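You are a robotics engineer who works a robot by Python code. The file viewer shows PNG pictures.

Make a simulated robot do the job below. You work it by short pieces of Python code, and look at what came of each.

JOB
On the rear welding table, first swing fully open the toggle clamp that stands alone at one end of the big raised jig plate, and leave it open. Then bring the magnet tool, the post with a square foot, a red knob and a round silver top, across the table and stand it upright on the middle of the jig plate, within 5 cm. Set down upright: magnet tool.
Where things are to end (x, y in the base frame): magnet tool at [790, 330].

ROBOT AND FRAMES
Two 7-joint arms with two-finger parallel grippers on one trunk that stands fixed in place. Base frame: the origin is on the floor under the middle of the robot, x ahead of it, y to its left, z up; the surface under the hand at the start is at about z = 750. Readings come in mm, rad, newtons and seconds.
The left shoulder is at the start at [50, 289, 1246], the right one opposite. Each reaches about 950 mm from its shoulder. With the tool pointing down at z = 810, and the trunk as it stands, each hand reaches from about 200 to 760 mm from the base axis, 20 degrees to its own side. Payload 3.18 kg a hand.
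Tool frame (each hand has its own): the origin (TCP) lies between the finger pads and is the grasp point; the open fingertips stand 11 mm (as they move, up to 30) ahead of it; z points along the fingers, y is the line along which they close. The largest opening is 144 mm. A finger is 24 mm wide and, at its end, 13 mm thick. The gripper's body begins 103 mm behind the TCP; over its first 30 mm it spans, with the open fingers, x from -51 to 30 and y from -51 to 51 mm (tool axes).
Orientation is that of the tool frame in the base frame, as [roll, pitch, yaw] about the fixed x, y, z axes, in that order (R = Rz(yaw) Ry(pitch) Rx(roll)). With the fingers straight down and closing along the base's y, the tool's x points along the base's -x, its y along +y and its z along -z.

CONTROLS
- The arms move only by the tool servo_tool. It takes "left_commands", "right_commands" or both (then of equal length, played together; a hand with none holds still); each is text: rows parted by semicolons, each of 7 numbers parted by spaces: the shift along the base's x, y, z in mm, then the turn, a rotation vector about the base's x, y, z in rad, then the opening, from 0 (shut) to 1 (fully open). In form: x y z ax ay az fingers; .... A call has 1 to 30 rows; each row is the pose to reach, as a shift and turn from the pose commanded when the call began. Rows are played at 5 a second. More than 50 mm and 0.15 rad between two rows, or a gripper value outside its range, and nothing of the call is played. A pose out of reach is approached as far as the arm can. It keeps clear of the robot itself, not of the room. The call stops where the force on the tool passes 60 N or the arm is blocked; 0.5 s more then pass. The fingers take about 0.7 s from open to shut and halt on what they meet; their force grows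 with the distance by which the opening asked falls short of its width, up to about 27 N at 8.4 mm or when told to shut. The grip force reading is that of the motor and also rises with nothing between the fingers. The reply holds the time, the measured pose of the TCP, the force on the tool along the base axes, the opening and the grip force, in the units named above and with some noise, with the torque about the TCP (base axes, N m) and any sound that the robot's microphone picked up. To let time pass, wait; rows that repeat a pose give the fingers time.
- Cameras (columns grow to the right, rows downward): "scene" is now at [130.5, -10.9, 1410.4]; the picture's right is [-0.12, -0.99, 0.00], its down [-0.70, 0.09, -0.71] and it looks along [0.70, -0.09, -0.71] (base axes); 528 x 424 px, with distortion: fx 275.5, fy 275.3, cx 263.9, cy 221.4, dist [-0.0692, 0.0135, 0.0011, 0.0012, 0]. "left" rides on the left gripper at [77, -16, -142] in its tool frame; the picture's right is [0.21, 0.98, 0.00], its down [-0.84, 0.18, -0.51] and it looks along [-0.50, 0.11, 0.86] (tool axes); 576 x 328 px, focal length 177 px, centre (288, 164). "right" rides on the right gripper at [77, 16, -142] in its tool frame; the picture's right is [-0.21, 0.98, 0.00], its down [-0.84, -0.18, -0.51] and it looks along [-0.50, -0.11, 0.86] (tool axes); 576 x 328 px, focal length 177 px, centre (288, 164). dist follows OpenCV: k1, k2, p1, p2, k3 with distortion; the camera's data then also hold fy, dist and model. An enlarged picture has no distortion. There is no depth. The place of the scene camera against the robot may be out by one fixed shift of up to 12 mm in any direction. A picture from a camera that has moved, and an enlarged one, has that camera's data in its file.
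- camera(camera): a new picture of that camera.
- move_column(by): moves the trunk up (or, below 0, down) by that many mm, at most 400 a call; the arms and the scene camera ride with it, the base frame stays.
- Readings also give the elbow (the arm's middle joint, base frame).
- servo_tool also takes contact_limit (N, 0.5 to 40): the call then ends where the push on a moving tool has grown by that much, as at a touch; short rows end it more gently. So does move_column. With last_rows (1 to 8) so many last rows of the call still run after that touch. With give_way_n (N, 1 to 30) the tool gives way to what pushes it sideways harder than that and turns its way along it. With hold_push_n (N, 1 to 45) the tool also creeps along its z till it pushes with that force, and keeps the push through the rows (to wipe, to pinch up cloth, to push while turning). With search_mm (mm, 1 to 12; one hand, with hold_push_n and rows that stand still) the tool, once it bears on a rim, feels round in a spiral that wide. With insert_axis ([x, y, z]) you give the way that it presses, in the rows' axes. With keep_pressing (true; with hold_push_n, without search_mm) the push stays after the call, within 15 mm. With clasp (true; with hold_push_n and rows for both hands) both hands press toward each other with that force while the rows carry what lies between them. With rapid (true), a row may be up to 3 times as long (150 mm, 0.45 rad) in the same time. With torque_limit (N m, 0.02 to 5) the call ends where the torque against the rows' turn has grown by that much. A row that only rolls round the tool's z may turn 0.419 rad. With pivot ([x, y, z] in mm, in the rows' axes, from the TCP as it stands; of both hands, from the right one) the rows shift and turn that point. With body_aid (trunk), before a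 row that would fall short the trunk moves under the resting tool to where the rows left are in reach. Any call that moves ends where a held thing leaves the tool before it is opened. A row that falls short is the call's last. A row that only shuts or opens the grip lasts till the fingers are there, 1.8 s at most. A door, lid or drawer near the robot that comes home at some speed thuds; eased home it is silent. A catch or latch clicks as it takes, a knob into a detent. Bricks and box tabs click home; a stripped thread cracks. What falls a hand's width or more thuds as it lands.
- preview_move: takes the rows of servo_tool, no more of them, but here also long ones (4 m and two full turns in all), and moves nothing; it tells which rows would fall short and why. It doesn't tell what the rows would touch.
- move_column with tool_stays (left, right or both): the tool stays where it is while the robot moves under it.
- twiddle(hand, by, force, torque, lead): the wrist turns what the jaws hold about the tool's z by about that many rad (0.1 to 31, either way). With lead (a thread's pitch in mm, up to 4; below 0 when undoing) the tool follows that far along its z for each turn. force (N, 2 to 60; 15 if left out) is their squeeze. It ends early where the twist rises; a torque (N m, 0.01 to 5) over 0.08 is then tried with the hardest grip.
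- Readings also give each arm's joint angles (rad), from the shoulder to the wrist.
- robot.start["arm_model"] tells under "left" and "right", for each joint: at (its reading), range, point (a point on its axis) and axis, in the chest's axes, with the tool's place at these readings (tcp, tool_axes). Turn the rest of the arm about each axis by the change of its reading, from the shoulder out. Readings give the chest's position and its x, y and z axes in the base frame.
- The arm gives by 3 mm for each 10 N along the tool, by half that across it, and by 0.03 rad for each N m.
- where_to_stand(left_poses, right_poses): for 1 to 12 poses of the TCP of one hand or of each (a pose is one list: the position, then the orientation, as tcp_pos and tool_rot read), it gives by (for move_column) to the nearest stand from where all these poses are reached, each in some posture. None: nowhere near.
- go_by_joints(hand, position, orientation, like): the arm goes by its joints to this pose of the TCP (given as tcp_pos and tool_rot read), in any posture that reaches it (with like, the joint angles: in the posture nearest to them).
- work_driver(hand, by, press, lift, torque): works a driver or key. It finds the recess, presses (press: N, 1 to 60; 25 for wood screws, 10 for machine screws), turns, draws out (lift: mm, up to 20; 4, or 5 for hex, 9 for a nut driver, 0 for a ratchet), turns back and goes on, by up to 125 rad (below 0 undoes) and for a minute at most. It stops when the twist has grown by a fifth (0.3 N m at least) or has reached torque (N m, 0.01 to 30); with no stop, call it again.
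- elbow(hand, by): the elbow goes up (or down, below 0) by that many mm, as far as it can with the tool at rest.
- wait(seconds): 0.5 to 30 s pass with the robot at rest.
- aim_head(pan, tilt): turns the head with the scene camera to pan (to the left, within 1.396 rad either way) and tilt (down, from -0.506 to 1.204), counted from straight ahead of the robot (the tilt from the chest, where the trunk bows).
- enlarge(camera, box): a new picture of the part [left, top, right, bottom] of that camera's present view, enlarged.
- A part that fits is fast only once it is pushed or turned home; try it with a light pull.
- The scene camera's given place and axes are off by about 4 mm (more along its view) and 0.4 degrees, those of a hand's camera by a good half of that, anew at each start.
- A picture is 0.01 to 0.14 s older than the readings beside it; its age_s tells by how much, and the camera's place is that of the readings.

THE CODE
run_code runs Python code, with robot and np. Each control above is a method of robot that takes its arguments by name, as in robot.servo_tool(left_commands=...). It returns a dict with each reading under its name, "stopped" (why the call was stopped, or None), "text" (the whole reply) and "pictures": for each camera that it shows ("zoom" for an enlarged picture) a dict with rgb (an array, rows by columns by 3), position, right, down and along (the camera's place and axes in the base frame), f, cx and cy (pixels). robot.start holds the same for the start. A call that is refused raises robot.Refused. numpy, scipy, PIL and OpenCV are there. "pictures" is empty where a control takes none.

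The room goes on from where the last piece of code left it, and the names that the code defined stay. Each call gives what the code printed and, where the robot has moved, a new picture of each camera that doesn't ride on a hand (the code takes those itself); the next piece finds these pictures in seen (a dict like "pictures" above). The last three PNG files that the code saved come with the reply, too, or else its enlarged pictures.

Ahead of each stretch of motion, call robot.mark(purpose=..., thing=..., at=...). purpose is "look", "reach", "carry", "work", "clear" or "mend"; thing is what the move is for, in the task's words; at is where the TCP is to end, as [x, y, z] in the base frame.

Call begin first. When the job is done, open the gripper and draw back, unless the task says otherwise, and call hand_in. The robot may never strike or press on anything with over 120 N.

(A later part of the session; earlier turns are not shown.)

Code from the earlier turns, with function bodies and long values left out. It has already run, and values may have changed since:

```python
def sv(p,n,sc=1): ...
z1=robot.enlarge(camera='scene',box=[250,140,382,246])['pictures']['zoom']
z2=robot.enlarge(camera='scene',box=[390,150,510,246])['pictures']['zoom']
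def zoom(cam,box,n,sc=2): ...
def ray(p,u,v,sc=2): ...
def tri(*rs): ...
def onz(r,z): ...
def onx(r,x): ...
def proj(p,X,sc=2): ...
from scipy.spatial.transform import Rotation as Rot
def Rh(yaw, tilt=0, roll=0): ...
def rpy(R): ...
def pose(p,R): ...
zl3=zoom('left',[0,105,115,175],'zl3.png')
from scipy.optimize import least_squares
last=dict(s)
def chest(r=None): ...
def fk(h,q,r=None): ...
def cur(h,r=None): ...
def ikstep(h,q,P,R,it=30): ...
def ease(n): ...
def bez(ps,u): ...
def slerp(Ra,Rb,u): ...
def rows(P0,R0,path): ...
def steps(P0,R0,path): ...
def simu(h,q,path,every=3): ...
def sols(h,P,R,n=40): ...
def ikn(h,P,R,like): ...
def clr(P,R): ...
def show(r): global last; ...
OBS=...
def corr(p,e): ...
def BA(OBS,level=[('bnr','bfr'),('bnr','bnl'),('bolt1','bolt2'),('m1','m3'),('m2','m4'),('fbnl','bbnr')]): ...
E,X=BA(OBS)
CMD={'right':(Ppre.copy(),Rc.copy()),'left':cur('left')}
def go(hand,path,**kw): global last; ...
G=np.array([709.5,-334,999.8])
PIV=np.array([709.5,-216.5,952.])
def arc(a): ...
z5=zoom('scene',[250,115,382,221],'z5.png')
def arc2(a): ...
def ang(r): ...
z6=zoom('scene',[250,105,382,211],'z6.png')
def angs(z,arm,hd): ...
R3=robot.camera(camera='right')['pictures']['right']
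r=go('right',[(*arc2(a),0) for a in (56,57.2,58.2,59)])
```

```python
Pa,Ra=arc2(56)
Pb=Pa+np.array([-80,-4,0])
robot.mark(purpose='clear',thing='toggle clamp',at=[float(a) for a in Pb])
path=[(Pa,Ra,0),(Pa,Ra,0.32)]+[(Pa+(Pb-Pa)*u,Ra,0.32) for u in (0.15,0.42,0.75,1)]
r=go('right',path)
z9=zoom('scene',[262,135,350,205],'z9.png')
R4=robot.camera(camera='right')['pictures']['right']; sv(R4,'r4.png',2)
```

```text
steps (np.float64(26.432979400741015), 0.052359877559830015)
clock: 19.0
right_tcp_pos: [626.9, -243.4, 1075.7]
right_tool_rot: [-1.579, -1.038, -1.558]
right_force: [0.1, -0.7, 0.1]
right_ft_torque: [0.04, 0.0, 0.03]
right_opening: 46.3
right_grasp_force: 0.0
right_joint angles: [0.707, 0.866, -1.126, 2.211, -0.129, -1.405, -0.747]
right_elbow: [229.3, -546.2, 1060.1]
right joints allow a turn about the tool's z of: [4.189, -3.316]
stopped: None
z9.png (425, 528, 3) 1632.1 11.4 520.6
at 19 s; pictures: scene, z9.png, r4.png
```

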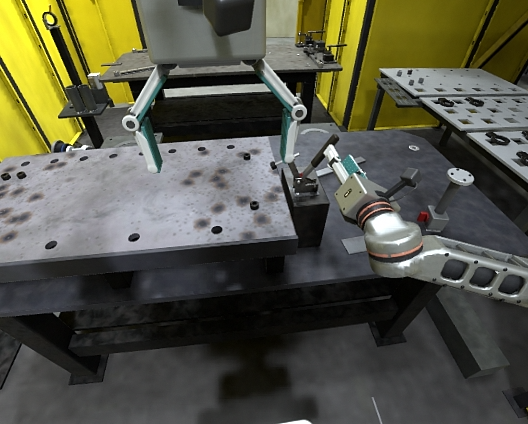

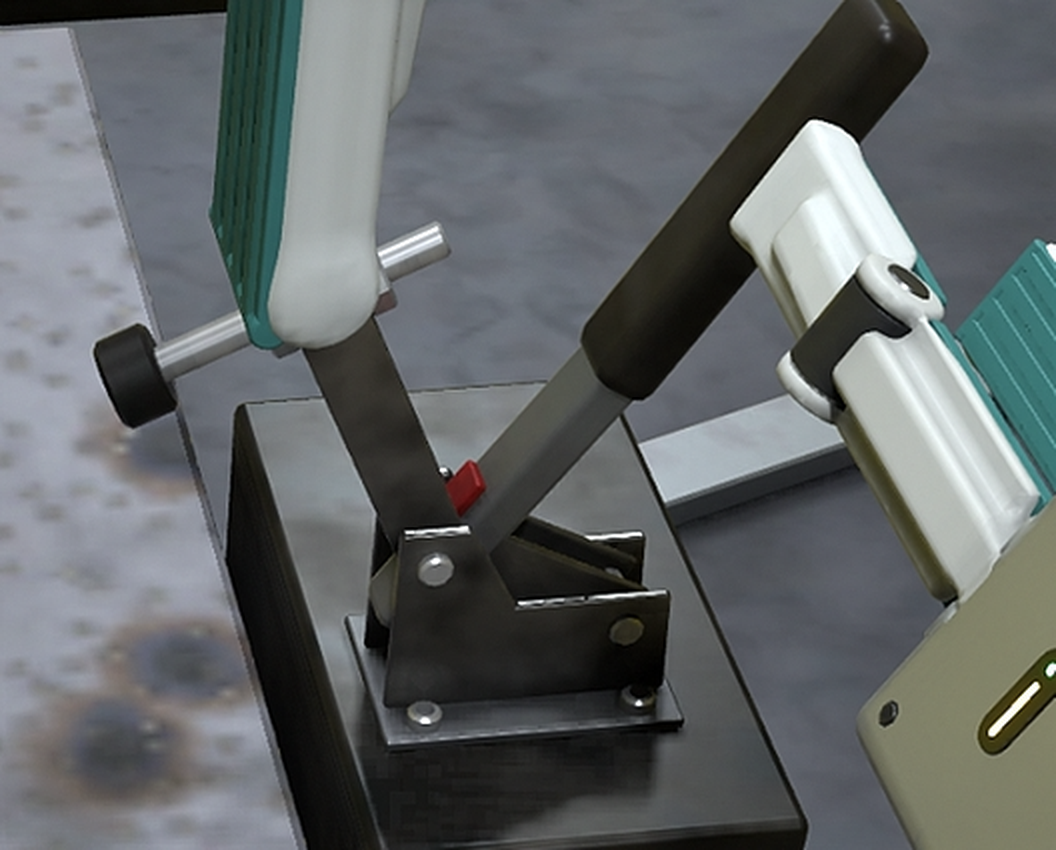

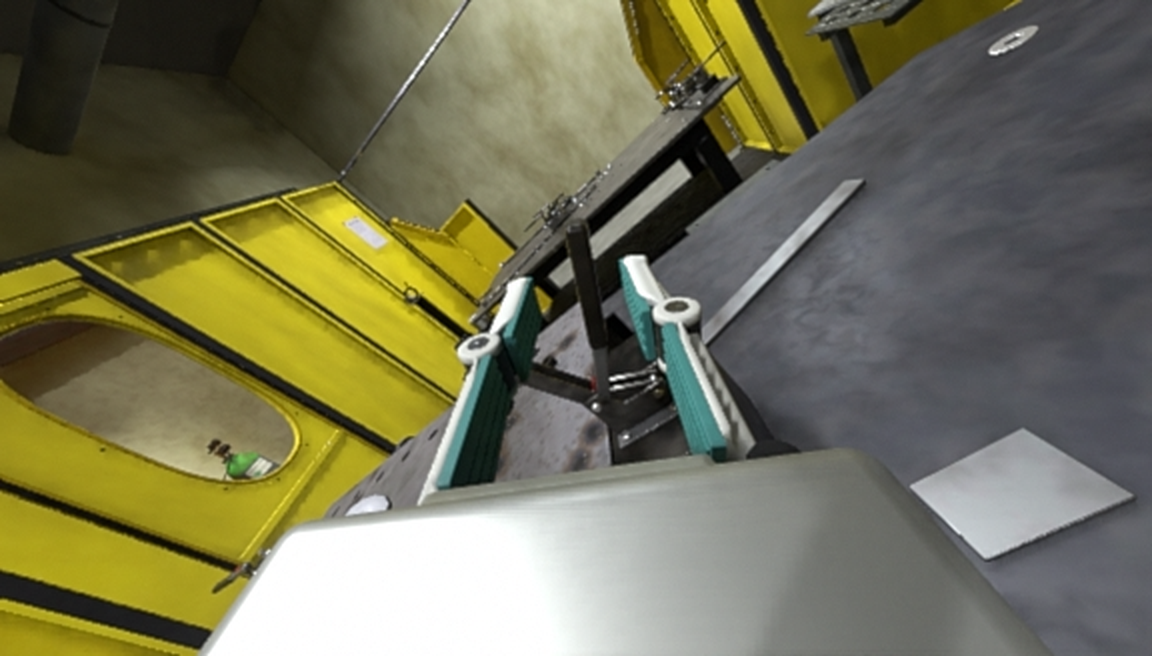

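```python
M=np.mean([X[k] for k in('m1','m2','m3','m4')],0); print(M)
c=corr(zl3,E['l'])
# post diameter from the left camera's picture
def dist_axis(r):
    o,d=r; n=np.cross(d,[0,0,1]); n/=np.linalg.norm(n); return (o-M)@n
print('post edges',dist_axis(ray(c,450,268)),dist_axis(ray(c,500,361)))
c=corr(z2,E['s']); print('post edges',dist_axis(ray(c,452,408)),dist_axis(ray(c,535,442)),'flange',dist_axis(ray(c,490,215)),dist_axis(ray(c,728,285)))
GM=np.array([M[0],M[1],917.]); RM=Rh(-20,15)
P0,R0_=CMD['right']
pre=GM-RM[:,2]*150
pathM=[(bez([P0,[560,-330,1050],pre+np.array([-30,-10,0]),pre+RM[:,2]*40,GM],u),slerp(R0_,RM,u/0.75),0.32+0.28*min(1,u*2)) for u in ease(19)]
print(steps(P0,R0_,pathM))
qM=simu('right',last['right_joint angles'],pathM,2)
print([np.round(RM.T@(p_-GM)).tolist() for p_,_,_ in pathM[-8:]])
print(robot.preview_move(right_commands=rows(P0,R0_,pathM))['text'])
ql=np.array(last['left_joint angles'])
for name,P,R in [('hand up',(600,0,1090),Rh(-50,10,0)),('hand dn',(600,0,1090),Rh(-50,10,180)),('goal up',(790,330,1022),Rh(-5,10,0)),('goal dn',(790,330,1022),Rh(-5,10,180))]:
    S=sorted(sols('left',P,R,60),key=lambda q:np.linalg.norm(q-ql))
    print(name,len(S))
    for q in S[:7]: print('  ',q.round(2),fk('left',q)[2][3].round(),round(np.linalg.norm(q-ql),2))
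```

```text
[ 692.78907493 -650.01477897  963.58767451]
post edges 13.664386681112546 -14.99280848144608
post edges -14.59061033789646 14.57847703290089 flange -36.190914929837795 37.09637397932995
(np.float64(49.72220563621329), 0.07336285178492528)
0 [ 624. -254. 1073.] [ 0.69  0.89 -1.12  2.22 -0.13 -1.41 -0.74] elb [ 221. -553. 1063.] e0.000
2 [ 609. -279. 1065.] [ 0.67  0.97 -1.12  2.27 -0.11 -1.42 -0.74] elb [ 203. -571. 1075.] e0.000
4 [ 590. -328. 1049.] [ 0.62  1.11 -1.12  2.31 -0.11 -1.4  -0.72] elb [ 171. -601. 1103.] e0.000
6 [ 572. -407. 1022.] [ 0.56  1.31 -1.14  2.29 -0.17 -1.29 -0.66] elb [ 126. -632. 1152.] e0.000
8 [ 566. -500.  990.] [ 0.53  1.45 -1.16  2.17 -0.24 -1.14 -0.62] elb [  97. -646. 1192.] e0.000
10 [ 583. -573.  961.] [ 0.55  1.46 -1.17  1.99 -0.24 -1.02 -0.72] elb [  97. -646. 1195.] e0.000
12 [ 615. -615.  941.] [ 0.6   1.38 -1.17  1.82 -0.19 -0.93 -0.89] elb [ 115. -640. 1174.] e0.000
14 [ 649. -634.  930.] [ 0.64  1.3  -1.16  1.66 -0.23 -0.82 -0.94] elb [ 135. -631. 1155.] e0.000
16 [ 675. -644.  922.] [ 0.68  1.24 -1.16  1.54 -0.25 -0.74 -0.98] elb [ 153. -622. 1140.] e0.000
18 [ 693. -650.  917.] [ 0.71  1.19 -1.17  1.45 -0.27 -0.69 -1.  ] elb [ 166. -614. 1131.] e0.000
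[[4.0, -17.0, -112.0], [2.0, -7.0, -89.0], [0.0, -2.0, -67.0], [-0.0, -0.0, -48.0], [-0.0, 0.0, -33.0], [-0.0, 0.0, -20.0], [-0.0, 0.0, -9.0], [0.0, 0.0, 0.0]]
every row is in reach
hand up 7
   [ 0.44  0.24 -0.49  2.05 -2.71  1.04 -0.41] [228. 361. 936.] 3.11
   [ 0.53  0.37 -0.62  2.05 -2.7   0.91 -0.2 ] [246. 404. 961.] 3.21
   [ 0.57  0.42 -0.68  2.05 -2.71  0.86 -0.1 ] [255. 421. 974.] 3.27
   [ 1.2   0.72 -1.46  2.05  0.23 -0.54 -1.8 ] [ 325.  506. 1142.] 3.58
   [ 1.03  0.69 -1.26  2.05  0.42 -0.57 -2.08] [ 312.  499. 1101.] 3.72
   [ 2.    0.44 -2.44  2.05 -0.44 -0.87 -0.34] [ 369.  425. 1364.] 4.03
   [ 1.8   0.6  -2.18  2.05  2.42  0.7   2.06] [ 362.  472. 1299.] 6.37
hand dn 11
   [ 1.93  0.5  -2.35  2.05  2.3   0.8  -0.89] [ 368.  444. 1342.] 4.68
   [ 1.79  0.6  -2.18  2.05  2.42  0.7  -1.08] [ 362.  472. 1299.] 4.74
   [ 1.67  0.65 -2.03  2.05  2.54  0.63 -1.26] [ 356.  488. 1265.] 4.82
   [ 1.48  0.71 -1.8   2.05  2.76  0.56 -1.57] [ 345.  503. 1213.] 4.98
   [ 0.96  0.68 -1.18  2.05  0.49 -0.59  0.95] [ 306.  494. 1084.] 5.05
   [ 0.47  0.28 -0.52  2.05  0.97 -1.    0.19] [234. 375. 943.] 5.27
   [ 0.45  0.25 -0.5   2.05  0.98 -1.03  0.16] [230. 366. 938.] 5.28
goal up 13
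   [ 0.89  0.84 -1.09  1.62 -0.   -0.7  -1.58] [ 266.  541. 1092.] 3.72
   [ 1.15  0.89 -1.48  1.62 -0.08 -0.75 -1.25] [ 284.  552. 1146.] 3.73
   [ 0.73  0.76 -0.84  1.62  0.07 -0.68 -1.84] [ 253.  523. 1052.] 3.77
   [ 1.46  0.86 -1.91  1.62 -0.12 -0.83 -0.91] [ 307.  546. 1206.] 3.85
   [ 1.5   0.85 -1.97  1.62 -0.12 -0.84 -0.86] [ 311.  544. 1215.] 3.87
   [ 0.58  0.62 -0.55  1.62  0.2  -0.67 -2.2 ] [ 241.  487. 1005.] 3.89
   [ 0.57  0.6  -0.52  1.62  0.21 -0.67 -2.24] [ 239.  482. 1001.] 3.91
goal dn 13
   [ 1.59  0.82 -2.11  1.62  2.56  0.87 -1.2 ] [ 319.  537. 1236.] 4.8
   [ 0.48 -0.1   0.28  1.62  0.59 -0.89 -0.3 ] [245. 260. 939.] 4.99
   [ 0.46  0.34 -0.19  1.62  0.4  -0.72  0.39] [231. 406. 952.] 4.99
   [ 0.55  0.58 -0.49  1.62  0.23 -0.67  0.84] [238. 475. 995.] 5.08
   [ 0.61  0.66 -0.62  1.62  0.17 -0.67  1.03] [ 243.  497. 1016.] 5.14
   [ 0.62  0.66 -0.63  1.62  0.16 -0.67  1.05] [ 244.  499. 1019.] 5.14
   [ 0.73  0.75 -0.83  1.62  0.08 -0.68  1.29] [ 253.  522. 1051.] 5.23
at 19 s; pictures: scene
```

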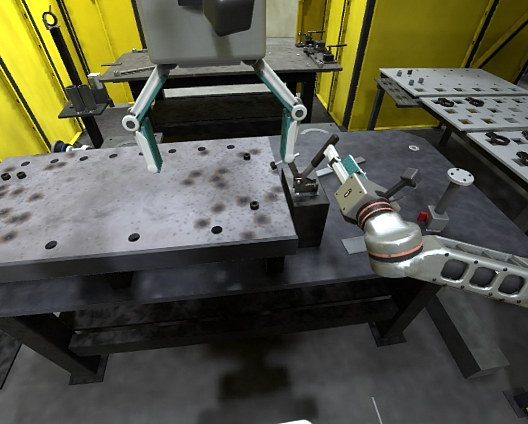

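```python
robot.mark(purpose='reach',thing='magnet tool',at=[float(a) for a in GM])
r=go('right',pathM)
R5=robot.camera(camera='right')['pictures']['right']; sv(R5,'r5.png',2)
z10=zoom('scene',[390,150,510,246],'z10.png')
```

```text
steps (np.float64(49.72220563621329), 0.07336285178492528)
clock: 23.2
right_tcp_pos: [692.4, -647.6, 918.2]
right_tool_rot: [3.095, -1.306, -0.296]
right_force: [0.2, 0.9, 0.9]
right_ft_torque: [-0.01, -0.02, 0.01]
right_opening: 86.4
right_grasp_force: 0.0
right_joint angles: [0.721, 1.192, -1.182, 1.464, -0.257, -0.698, -1.009]
right_elbow: [163.7, -617.5, 1133.5]
right joints allow a turn about the tool's z of: [5.76, -2.618]
stopped: None
z10.png (425, 528, 3) 1105.7 -512.9 313.0
at 23 s; pictures: scene, r5.png, z10.png
```

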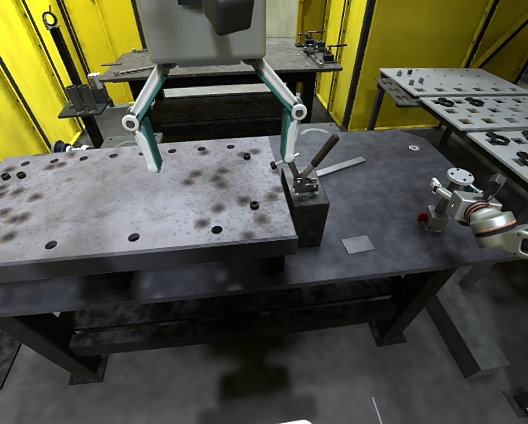

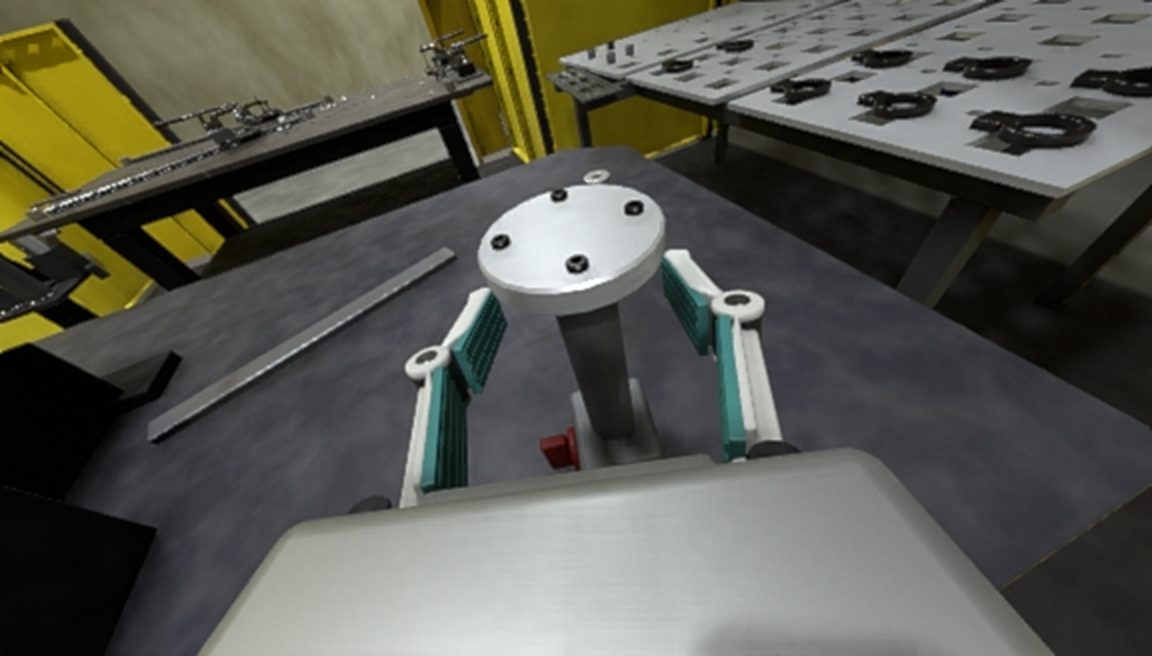

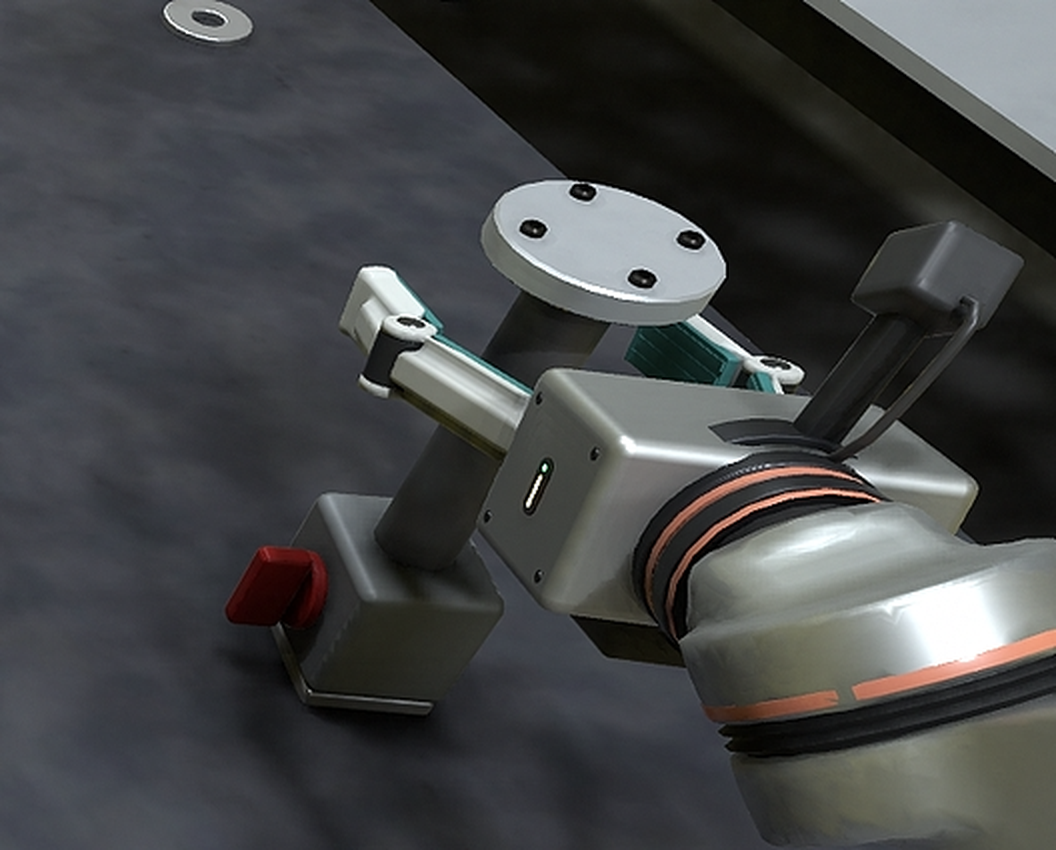

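```python
OBS['m1'].append(('r',R5,577,263)); OBS['m2'].append(('r',R5,501,242)); OBS['m3'].append(('r',R5,559,195)); OBS['m4'].append(('r',R5,634,208))
E,X=BA(OBS)
for c in E: print(c,E[c][:3].round(1),np.degrees(E[c][3:]).round(2))
M=np.mean([X[k] for k in('m1','m2','m3','m4')],0); print(M, X['fbnl'],X['ftnl'],X['bush'],X['bnr'])
P,R=cur('right'); print('post at tcp height in tool frame',R.T@(np.array([M[0],M[1],P[2]])-P))
c=corr(R5,E['r']); print(np.mean([onz(ray(c,*u),M[2]) for u in [(577,263),(501,242),(559,195),(634,208)]],0))
print('flange near edge bottom',tri(ray(c,578,315),(np.array([M[0],M[1],0])+36.5*np.array([-0.94,0.34,0]),np.array([0,0,1.]))))
```

```text
cost 13.928516713559036
s [-5.4  2.5  1.4] [0.01 0.27 0.12]
l [-0.3  2.   1.8] [-0.04  0.3  -0.11]
r [-2.   1.8 -1.6] [-0.2  -0.02 -0.  ]
[ 692.96899496 -650.28379819  962.96329829] [ 670.86245612 -620.38881152  752.3135622 ] [ 669.84938806 -618.82668153  812.42807764] [670.47118417 -49.96991597 934.16574409] [ 652.29495413 -247.26800242  929.20112097]
post at tcp height in tool frame [0.34732009 2.33884609 1.39129283]
[ 692.85 -650.25  963.  ]
flange near edge bottom (array([ 658.7, -637.9,  950.2]), [0.0, 0.0])
at 23 s; pictures: none, as the robot has not moved
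```

```python
GM=np.array([693.0,-651.0,917.])
r=go('right',[(GM,RM,0)])
Pg,Rg=cur('right')
if 24<r['right_opening']<33:
    robot.mark(purpose='carry',thing='magnet tool',at=[float(a) for a in GM+[0,0,25]])
    r=go('right',[(GM+[0,0,d],RM,0) for d in (5,10,15,20,25)],contact_limit=30)
z11=zoom('scene',[390,150,510,246],'z11.png')
R6=robot.camera(camera='right')['pictures']['right']; sv(R6,'r6.png',2)
```

```text
steps (np.float64(1.0075464536670338), 4.6190770745821186e-17)
clock: 24.1
right_tcp_pos: [691.4, -650.1, 917.7]
right_tool_rot: [3.107, -1.307, -0.312]
right_force: [0.5, -3.6, 1.6]
right_ft_torque: [-0.03, 0.04, 0.12]
right_opening: 28.6
right_grasp_force: 27.1
right_joint angles: [0.721, 1.192, -1.18, 1.457, -0.26, -0.691, -1.007]
right_elbow: [165.2, -616.0, 1132.1]
right joints allow a turn about the tool's z of: [5.76, -2.618]
stopped: None
steps (np.float64(5.0), 0.0)
clock: 25.9
right_tcp_pos: [693.0, -648.9, 938.9]
right_tool_rot: [3.123, -1.302, -0.324]
right_force: [0.2, -0.1, -19.9]
right_ft_torque: [-0.05, -0.01, 0.01]
right_opening: 28.6
right_grasp_force: 26.7
right_joint angles: [0.754, 1.229, -1.183, 1.511, -0.175, -0.702, -1.072]
right_elbow: [159.2, -623.4, 1145.2]
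right joints allow a turn about the tool's z of: [5.934, -2.618]
stopped: None
z11.png (425, 528, 3) 1105.7 -512.9 313.0
at 26 s; pictures: scene, z11.png, r6.png
```

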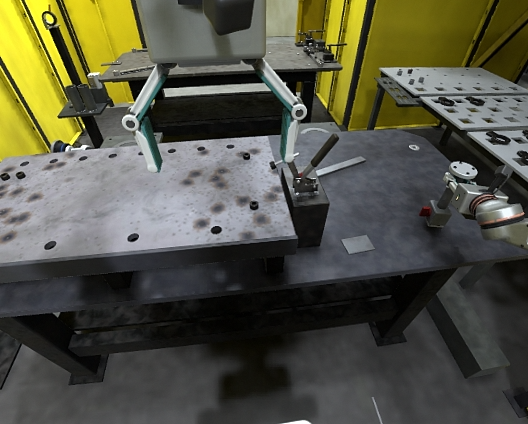

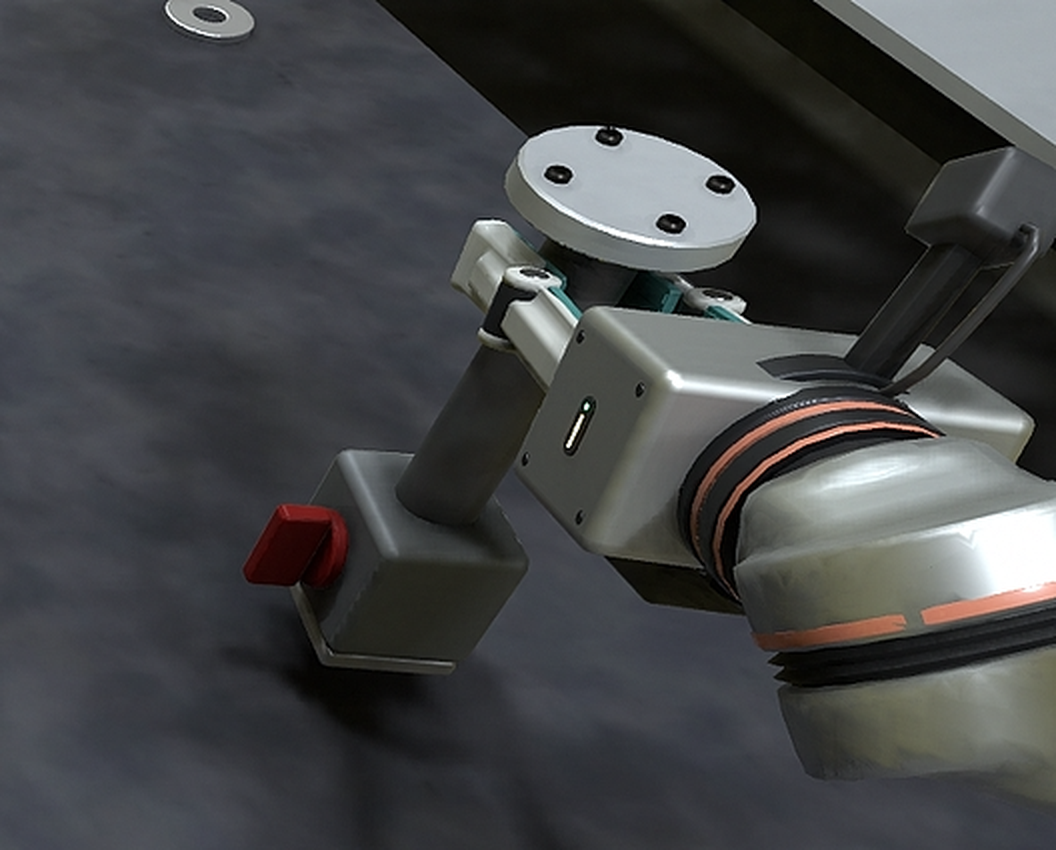

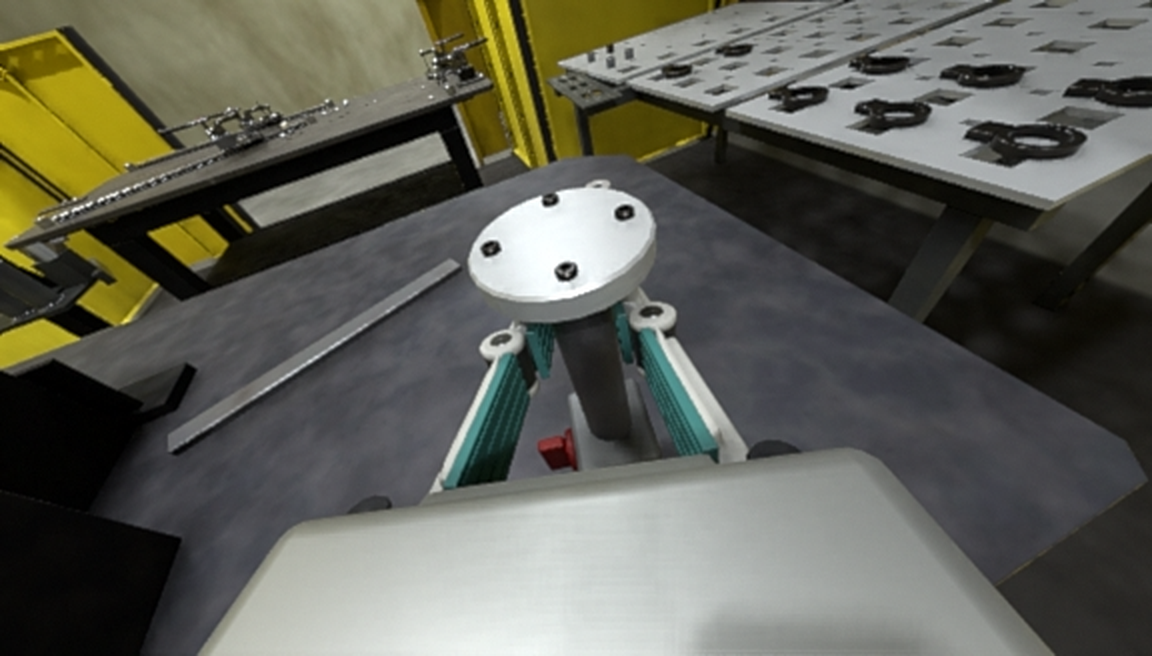

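```python
SCR=np.array([X[k] for k in('m1','m2','m3','m4')]); SCR[:,2]=SCR[:,2].mean(); SCR0=SCR-SCR.mean(0)
def flange(pic,e,uv,guess,Rguess=np.eye(3)):
    c=corr(pic,e)
    def f(v):
        Q=Rot.from_rotvec(v[3:]).as_matrix()@Rguess
        return np.concatenate([np.cross(v[:3]+Q@a-ray(c,*u)[0],ray(c,*u)[1]) for a,u in zip(SCR0,uv)]+[v[3:5]*3])
    o=least_squares(f,np.r_[guess,0,0,0]); return o.x[:3],o.x[3:],o.cost
f5=flange(R5,E['r'],[(577,263),(501,242),(559,195),(634,208)],M); print(f5, 'above tcp',f5[0][2]-Pg[2])
f6=flange(R6,E['r'],[(567,270),(491,248),(550,200),(625,213)],M+[0,0,20]); print(f6,'above tcp',f6[0][2]-cur('right')[0][2])
H=np.array([620,20,1140.]); RH=Rh(35,15)
P0,R0_=CMD['right']
pathC=[(bez([P0,[680,-640,1110],[540,-430,1170],[555,-160,1150],H],u),slerp(R0_,RH,(u-0.12)/0.88),0) for u in ease(30)]
print(steps(P0,R0_,pathC))
qH=simu('right',last['right_joint angles'],pathC,2)
RL=Rh(-50,10); HL=H-[0,0,63]; PL=HL-RL[:,2]*120
ql=np.array(last['left_joint angles'])
qL=ikn('left',PL,RL,np.array([1.2,0.8,-1.46,2.2,0.1,-0.7,-1.6])); print(PL,qL.round(2))
for u in np.linspace(0,1,9):
    p_,R_,pts=fk('left',ql*(1-u)+qL*u); print('   ',p_.round(),R_[:,2].round(2),pts[3].round(),pts[5].round())
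pth=[(PL+(HL-PL)*u,RL,0) for u in (.33,.66,1)]+[(HL+(np.array([790,330,1022])-HL)*u,slerp(RL,Rh(-10,10),u),0) for u in np.linspace(.1,1,10)]
simu('left',qL,pth,2)
```

```text
(array([ 692.92385817, -650.26968398,  962.92593194]), array([-0.00223606,  0.00096993,  0.00218298]), np.float64(0.0475890064120053)) above tcp 45.22593194086346
(array([ 692.87644907, -648.05227696,  983.16672727]), array([0.00450309, 0.0013249 , 0.00865173]), np.float64(0.019025831602039547)) above tcp 44.26672727266646
(np.float64(45.433730504070056), 0.05801849387673184)
0 [ 692. -650.  951.] [ 0.76  1.25 -1.18  1.54 -0.15 -0.71 -1.08] elb [ 160. -626. 1150.] e0.000
2 [ 689. -647.  970.] [ 0.79  1.28 -1.18  1.59 -0.08 -0.74 -1.13] elb [ 155. -630. 1160.] e0.000
4 [ 684. -639.  994.] [ 0.82  1.32 -1.18  1.66 -0.   -0.78 -1.18] elb [ 148. -635. 1172.] e0.000
6 [ 674. -624. 1023.] [ 0.85  1.37 -1.18  1.76  0.08 -0.81 -1.23] elb [ 137. -641. 1187.] e0.000
8 [ 658. -595. 1055.] [ 0.88  1.44 -1.17  1.89  0.15 -0.79 -1.3 ] elb [ 118. -647. 1207.] e0.000
10 [ 637. -548. 1087.] [ 0.91  1.51 -1.16  2.04  0.22 -0.79 -1.37] elb [ 100. -652. 1225.] e0.000
12 [ 614. -482. 1115.] [ 0.94  1.54 -1.14  2.21  0.32 -0.83 -1.43] elb [  93. -653. 1232.] e0.000
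14 [ 593. -401. 1134.] [ 0.97  1.48 -1.11  2.35  0.42 -0.94 -1.49] elb [ 109. -650. 1224.] e0.000
16 [ 581. -312. 1145.] [ 1.02  1.33 -1.1   2.44  0.52 -1.11 -1.53] elb [ 157. -637. 1197.] e0.000
18 [ 577. -225. 1148.] [ 1.06  1.11 -1.12  2.46  0.59 -1.26 -1.56] elb [ 221. -604. 1166.] e0.000
20 [ 582. -149. 1148.] [ 1.09  0.91 -1.16  2.41  0.61 -1.34 -1.58] elb [ 277. -560. 1143.] e0.000
22 [ 591.  -88. 1146.] [ 1.12  0.76 -1.2   2.32  0.6  -1.34 -1.62] elb [ 314. -518. 1132.] e0.000
24 [ 601.  -44. 1144.] [ 1.14  0.65 -1.23  2.24  0.59 -1.3  -1.66] elb [ 336. -487. 1127.] e0.000
26 [ 609.  -13. 1142.] [ 1.16  0.58 -1.25  2.17  0.58 -1.25 -1.7 ] elb [ 350. -465. 1127.] e0.000
28 [ 617.   10. 1141.] [ 1.18  0.53 -1.26  2.11  0.57 -1.2  -1.73] elb [ 359. -449. 1128.] e0.000
29 [ 620.   20. 1140.] [ 1.18  0.51 -1.27  2.08  0.57 -1.18 -1.75] elb [ 363. -442. 1128.] e0.000
[ 544.03733341  110.52878081 1097.83778132] [ 1.22  1.1  -1.52  2.28  0.06 -0.37 -1.69]
    [ 421.    7. 1237.] [-0. -0. -1.] [ 370.  334. 1422.] [ 422.    8. 1488.]
    [ 413.   -7. 1205.] [-0.14 -0.23 -0.96] [ 380.  374. 1384.] [ 449.   50. 1446.]
    [ 398.  -26. 1189.] [-0.27 -0.47 -0.84] [ 381.  413. 1346.] [ 466.   91. 1401.]
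    [ 390.  -42. 1192.] [-0.34 -0.69 -0.64] [ 374.  450. 1308.] [ 475.  132. 1352.]
    [ 400.  -48. 1204.] [-0.3  -0.87 -0.4 ] [ 358.  486. 1272.] [ 474.  170. 1304.]
    [ 430.  -38. 1212.] [-0.13 -0.97 -0.18] [ 335.  518. 1240.] [ 464.  207. 1257.]
    [ 474.   -8. 1201.] [ 0.12 -0.99 -0.05] [ 306.  548. 1214.] [ 445.  241. 1213.]
    [ 518.   42. 1163.] [ 0.4  -0.92 -0.04] [ 271.  575. 1195.] [ 418.  272. 1174.]
    [ 544.  111. 1098.] [ 0.63 -0.75 -0.17] [ 233.  598. 1183.] [ 385.  300. 1141.]
0 [ 569.   81. 1091.] [ 1.23  0.99 -1.53  2.2   0.08 -0.41 -1.69] elb [ 267.  573. 1173.] e0.000
2 [ 620.   20. 1077.] [ 1.25  0.76 -1.54  1.99  0.09 -0.43 -1.69] elb [ 323.  515. 1157.] e0.000
4 [ 654.   82. 1066.] [ 1.18  0.84 -1.47  1.96  0.05 -0.47 -1.65] elb [ 300.  536. 1147.] e0.000
6 [ 688.  144. 1055.] [ 1.12  0.89 -1.41  1.91  0.01 -0.49 -1.6 ] elb [ 282.  550. 1140.] e0.000
8 [ 722.  206. 1044.] [ 1.07  0.92 -1.35  1.84 -0.03 -0.52 -1.55] elb [ 271.  558. 1134.] e0.000
10 [ 756.  268. 1033.] [ 1.03  0.92 -1.3   1.73 -0.06 -0.55 -1.51] elb [ 266.  559. 1128.] e0.000
12 [ 790.  330. 1022.] [ 1.01  0.9  -1.26  1.6  -0.09 -0.56 -1.46] elb [ 268.  554. 1122.] e0.000
at 26 s; pictures: none, as the robot has not moved
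```

```python
H=np.array([620,20,1140.]); RH=Rh(45,15)
RL=Rh(-40,10); HL=H-[0,0,63]; PL=HL-RL[:,2]*120
GOAL=np.array([790,330,1022.]); RGoal=Rh(-8,10)
P0,R0_=CMD['right']
pathC=[(bez([P0,[680,-640,1110],[540,-430,1170],[555,-160,1150],H],u),slerp(R0_,RH,(u-0.12)/0.88),0) for u in ease(30)]
print(robot.preview_move(right_commands=rows(P0,R0_,pathC))['text'])
Pl,Rl=cur('left')
qL=ikn('left',PL,RL,np.array([1.2,0.8,-1.46,2.2,0.1,-0.7,-1.6])); print(PL,qL.round(2))
tail=[(HL,RL,0.6),(HL+(GOAL-HL)*.5,slerp(RL,RGoal,.5),0.6),(GOAL,RGoal,.6),(GOAL-RGoal[:,2]*150+[0,0,30],RGoal,.6)]
cands={'straight':[(Pl+(PL-Pl)*u,slerp(Rl,RL,u),1) for u in np.linspace(0,1,25)[1:]],
 'joint':[(*fk('left',ql*(1-u)+qL*u)[:2],1) for u in np.linspace(0,1,25)[1:]]}
for k,pth in cands.items():
    print(k,steps(Pl,Rl,pth)); simu('left',ql,pth+tail,4)
    try: print(robot.preview_move(left_commands=rows(Pl,Rl,pth+tail))['text'])
    except robot.Refused as e: print('refused',e)
```

```text
every row is in reach
[ 529.47121919   95.96266659 1097.83778132] [ 1.13  1.01 -1.47  2.42  0.11 -0.82 -1.55]
straight (np.float64(8.219322984005581), 0.10870257993107658)
0 [ 425.   12. 1231.] [ 2.01  0.27 -1.43  1.68 -1.8   2.1  -2.28] elb [ 376.  353. 1404.] e0.000
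4 [ 443.   26. 1208.] [ 1.78  0.46 -1.26  1.81 -1.79  1.89 -1.89] elb [ 383.  421. 1325.] e0.000
8 [ 462.   41. 1185.] [ 1.52  0.64 -1.09  1.97 -1.81  1.64 -1.5 ] elb [ 362.  481. 1244.] e0.000
12 [ 480.   56. 1162.] [ 1.23  0.79 -0.94  2.13 -1.88  1.33 -1.11] elb [ 318.  527. 1173.] e0.000
16 [ 498.   70. 1138.] [ 0.93  0.88 -0.82  2.28 -2.09  1.02 -0.63] elb [ 265.  554. 1115.] e0.000
20 [ 516.   85. 1115.] [ 0.6   0.84 -0.68  2.38 -2.57  0.88 -0.08] elb [ 217.  546. 1049.] e0.000
24 [ 620.   20. 1077.] [ 0.42  0.26 -0.53  2.07 -2.86  0.99 -0.17] elb [222. 366. 933.] e0.131
27 [ 644.  351. 1078.] [ 0.15  0.36  0.1   2.18 -2.86  1.08 -0.26] elb [133. 418. 916.] e0.175
every row is in reach
joint (np.float64(37.972570795470524), 0.13922781909305018)
0 [ 4.190e+02 -1.000e+00  1.223e+03] [ 1.99  0.24 -1.42  1.68 -1.79  2.07 -2.36] elb [ 381.  345. 1397.] e0.000
4 [ 394.  -42. 1189.] [ 1.65  0.33 -1.21  1.81 -1.7   1.78 -2.2 ] elb [ 404.  379. 1286.] e0.000
8 [ 374.  -77. 1199.] [ 1.31  0.39 -0.99  1.94 -1.62  1.46 -1.96] elb [ 392.  400. 1174.] e0.000
12 [ 393.  -84. 1227.] [ 1.    0.42 -0.81  2.06 -1.62  1.11 -1.6 ] elb [ 351.  415. 1080.] e0.000
16 [ 451.  -52. 1228.] [ 0.74  0.48 -0.68  2.19 -1.88  0.78 -1.03] elb [ 293.  437. 1017.] e0.000
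20 [ 512.   20. 1172.] [ 0.44  0.48 -0.51  2.32 -2.5   0.83 -0.38] elb [217. 443. 960.] e0.000
24 [ 620.   20. 1077.] [ 0.4   0.22 -0.5   2.07 -2.86  1.02 -0.23] elb [216. 353. 927.] e0.126
27 [ 644.  351. 1078.] [ 0.15  0.35  0.1   2.18 -2.86  1.08 -0.27] elb [134. 416. 915.] e0.174
every row is in reach
at 26 s; pictures: scene
```

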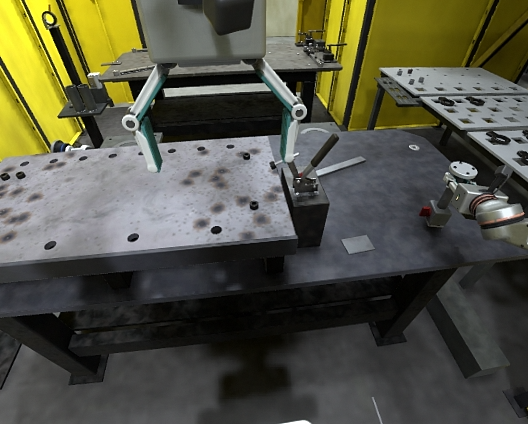

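```python
PL0=HL-RL[:,2]*150; PL=HL-RL[:,2]*110
qL=ikn('left',PL0,RL,np.array([1.2,0.9,-1.5,2.3,0.1,-0.8,-1.6])); print(PL0,qL.round(2))
robot.mark(purpose='reach',thing='magnet tool',at=[float(a) for a in PL0])
r=robot.go_by_joints(hand='left',position=[float(a) for a in PL0],orientation=rpy(RL),like=[float(a) for a in qL]); show(r)
CMD['left']=(PL0.copy(),RL.copy())
pathL=[(PL0,RL,1.0)]*20+[(PL0+(PL-PL0)*u,RL,1-0.42*u) for u in ease(10)]
rr=rows(*CMD['right'],pathC); rl=rows(*CMD['left'],pathL)
pv=robot.preview_move(right_commands=rr,left_commands=rl)['text']; print(pv)
R7=robot.camera(camera='right')['pictures']['right']; sv(R7,'r7.png',2)
```

```text
[ 506.83902399  114.95333323 1103.04722665] [ 1.14  1.1  -1.49  2.49  0.08 -0.81 -1.52]
clock: 31.5
left_tcp_pos: [506.0, 115.7, 1102.7]
left_tool_rot: [3.139, -1.398, -0.695]
left_force: [0.2, 0.4, 0.2]
left_ft_torque: [0.0, 0.03, 0.02]
left_opening: 144.2
left_grasp_force: 0.0
left_joint angles: [1.133, 1.103, -1.487, 2.489, 0.077, -0.808, -1.518]
left_elbow: [223.2, 602.1, 1168.2]
right_tcp_pos: [692.2, -648.9, 939.2]
right_tool_rot: [3.123, -1.302, -0.324]
right_force: [1.0, 0.2, -21.9]
right_ft_torque: [0.01, 0.03, 0.01]
right_opening: 28.6
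right_grasp_force: 26.6
right_joint angles: [0.754, 1.229, -1.183, 1.513, -0.175, -0.702, -1.072]
right_elbow: [159.2, -623.4, 1145.2]
trunk travel left (down, up): [-325.0, 44.0]
chest position: [32.4, -1.3, 1246.9]
chest axes: [[1.0, 0.0, -0.0027], [0.0, 1.0, 0.0014], [0.0027, -0.0014, 1.0]]
head pan, tilt: [-0.12, 0.785]
every row is in reach
at 32 s; pictures: scene, r7.png
```

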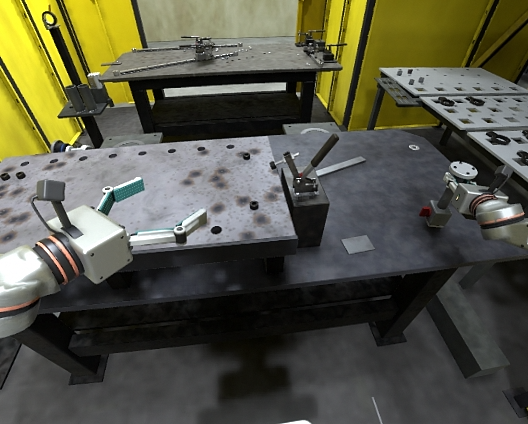

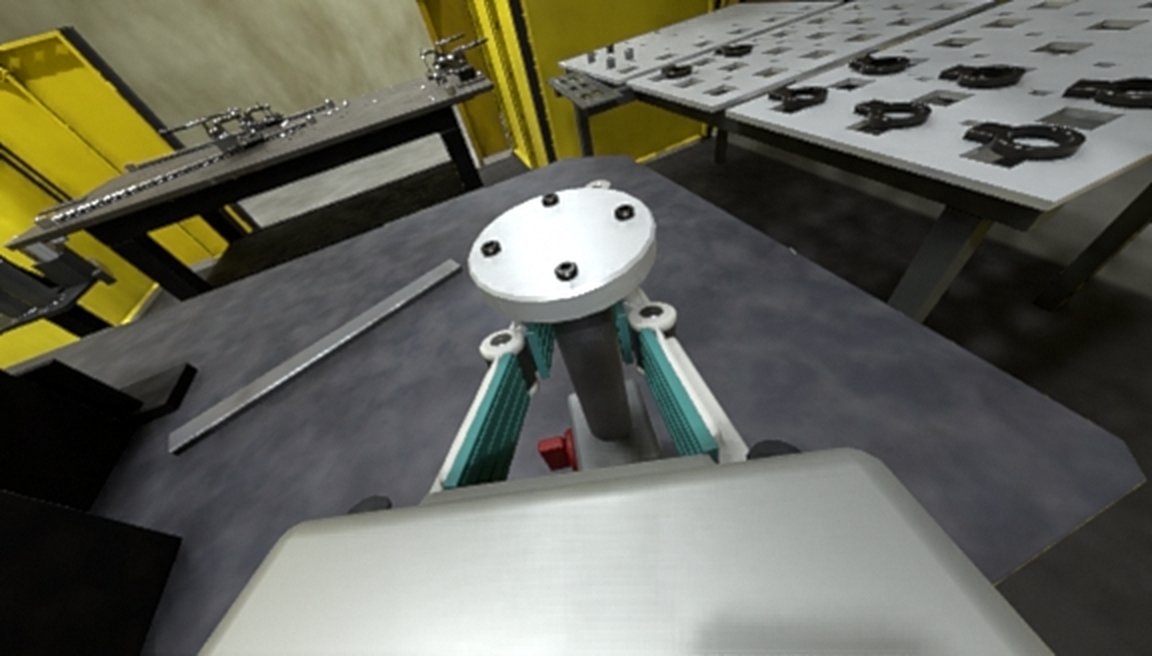

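```python
robot.mark(purpose='carry',thing='magnet tool',at=[float(a) for a in H])
r=robot.servo_tool(right_commands=rr,left_commands=rl); show(r); print(r['stopped'])
if not r['stopped']:
    CMD['right']=(H.copy(),RH.copy()); CMD['left']=(PL.copy(),RL.copy())
R8=robot.camera(camera='right')['pictures']['right']; sv(R8,'r8.png',2)
L1=robot.camera(camera='left')['pictures']['left']; sv(L1,'l1.png',2)
z12=zoom('scene',[120,80,320,250],'z12.png')
```

```text
clock: 39.0
left_tcp_pos: [535.9, 89.9, 1095.7]
left_tool_rot: [3.132, -1.399, -0.689]
left_force: [-0.1, -0.7, 0.4]
left_ft_torque: [-0.02, 0.0, 0.02]
left_opening: 82.7
left_grasp_force: 0.0
left_joint angles: [1.154, 0.983, -1.487, 2.389, 0.112, -0.831, -1.532]
left_elbow: [261.8, 576.3, 1153.7]
right_tcp_pos: [620.2, 22.9, 1140.4]
right_tool_rot: [3.11, -1.297, 0.821]
right_force: [0.2, -0.9, -21.6]
right_ft_torque: [0.01, 0.04, -0.03]
right_opening: 28.6
right_grasp_force: 27.1
right_joint angles: [1.251, 0.6, -1.307, 2.033, 0.672, -0.866, -1.977]
right_elbow: [353.3, -467.5, 1153.1]
left joints allow a turn about the tool's z of: [2.443, -5.934]
right joints allow a turn about the tool's z of: [4.014, -2.793]
trunk travel left (down, up): [-325.0, 44.0]
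chest position: [31.7, 0.2, 1244.3]
chest axes: [[1.0, 0.0, -0.003], [0.0, 1.0, -0.0001], [0.003, 0.0001, 1.0]]
head pan, tilt: [-0.12, 0.785]
None
z12.png (425, 528, 3) 663.7 375.5 354.8
at 39 s; pictures: scene, r8.png, l1.png, z12.png
```

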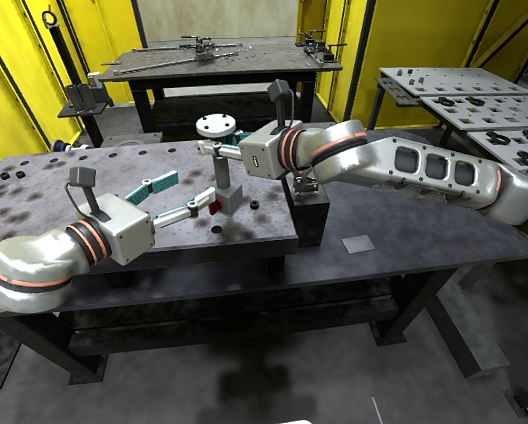

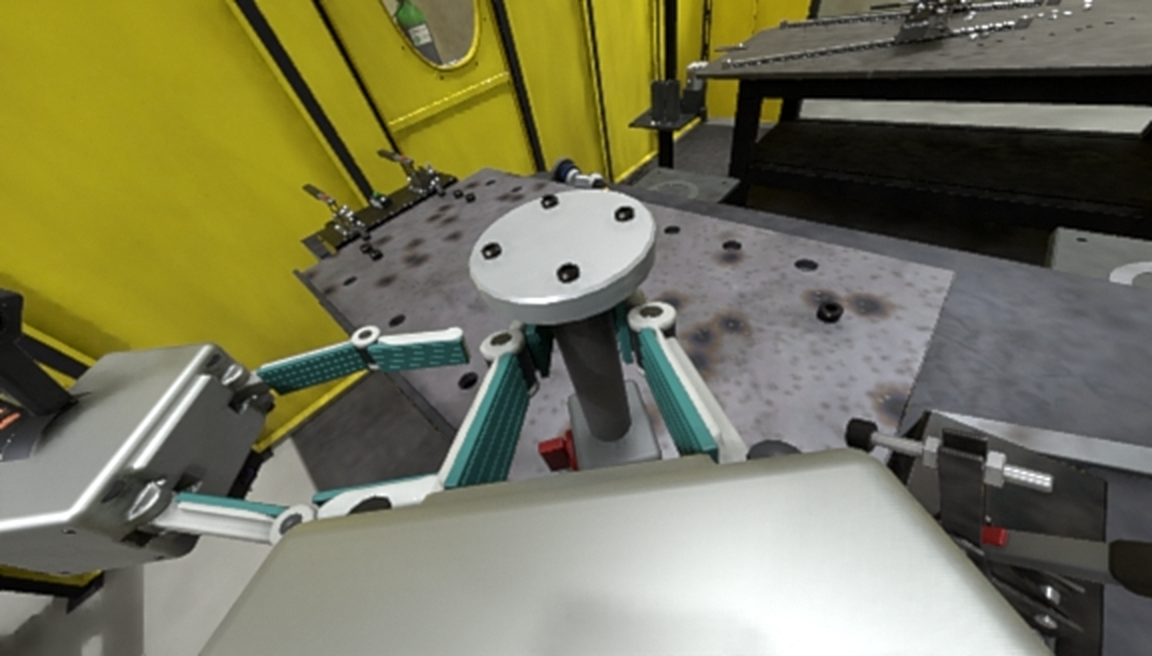

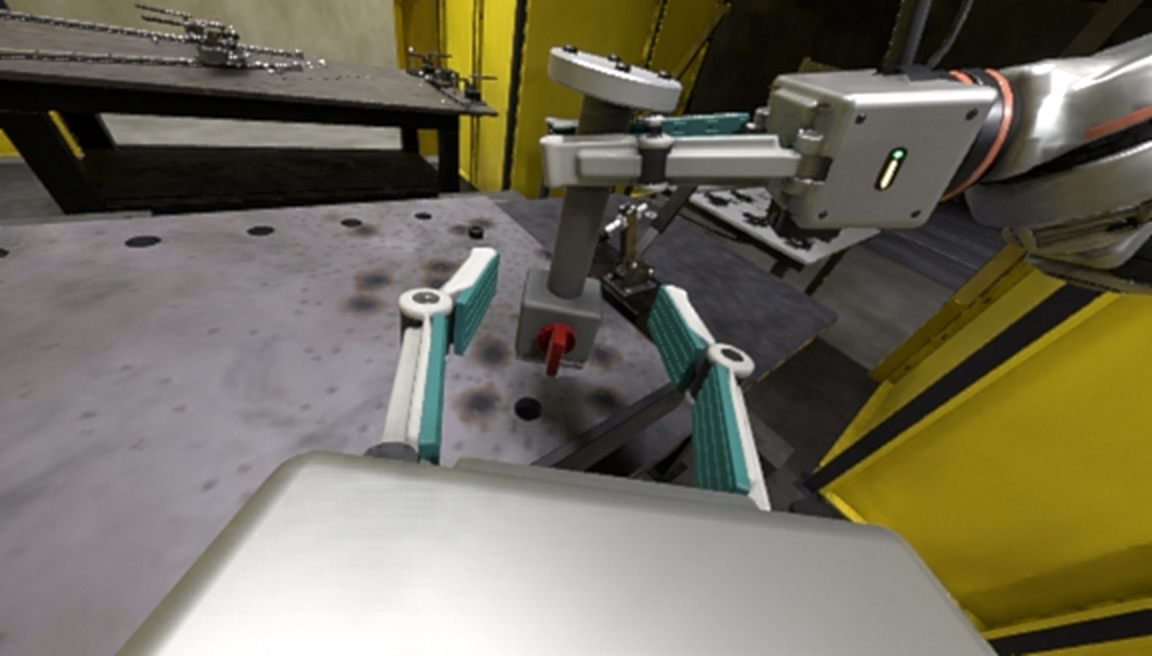

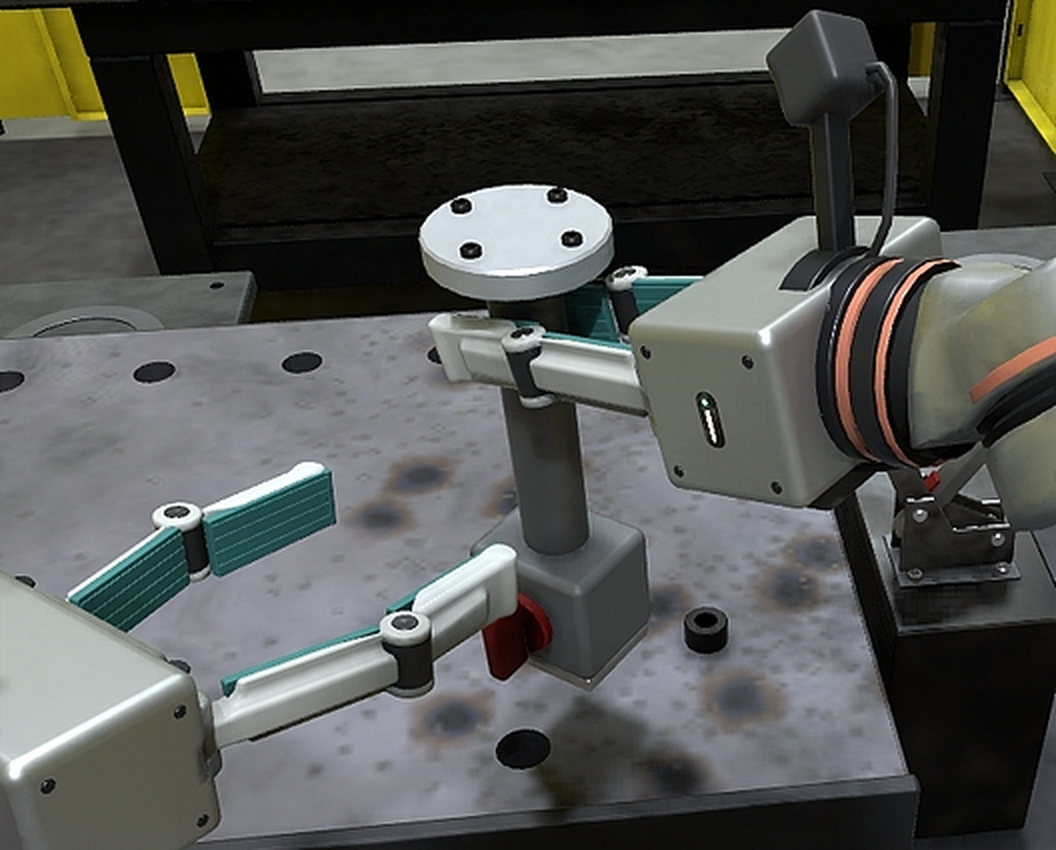

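```python
Rz=lambda d:Rot.from_rotvec([0,0,np.radians(d)]).as_matrix()
f8=flange(R8,E['r'],[(568,272),(492,250),(549,202),(625,214)],H+[0,0,44],Rz(65)); print(f8)
fs=flange(z12,E['s'],[(571,238),(471,250),(461,205),(557,195)],H+[0,0,44],Rz(65)); print(fs)
cl=corr(L1,E['l']); cs=corr(z12,E['s']); cr=corr(R8,E['r'])
def plane(c,a,b):
    o,d1=ray(c,*a); _,d2=ray(c,*b); n=np.cross(d1,d2); return o,n/np.linalg.norm(n)
pl=[plane(cl,(586,195),(566.5,285)),plane(cs,(540,415),(553,525)),plane(cr,(586,335),(610,420))]
for z in (1140,1077,1035):
    A=np.array([n[:2] for o,n in pl]); b=np.array([o@n-n[2]*z for o,n in pl]); x,res,_,_=np.linalg.lstsq(A,b,rcond=None); print(z,x.round(1),(A@x-b).round(1))
HL=np.array([620,22.5,1077.])
pathG=[(PL+(HL-PL)*u,RL,0.58-0.13*u) for u in ease(8)]
print(robot.preview_move(left_commands=rows(*CMD['left'],pathG))['text'])
```

```text
(array([ 618.32897601,   23.29937204, 1183.50636203]), array([-0.003804  ,  0.00069452,  0.02054789]), np.float64(0.06372461582904061))
(array([ 620.48315977,   21.64716037, 1183.30560494]), array([-0.00515692, -0.01692931,  0.01757307]), np.float64(0.022460804024848038))
1140 [617.9  21.7] [-0.4  0.5 -0.4]
1077 [617.8  21.3] [ 0.3 -0.4  0.3]
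1035 [617.7  21. ] [ 0.8 -1.   0.8]
every row is in reach
at 39 s; pictures: scene
```

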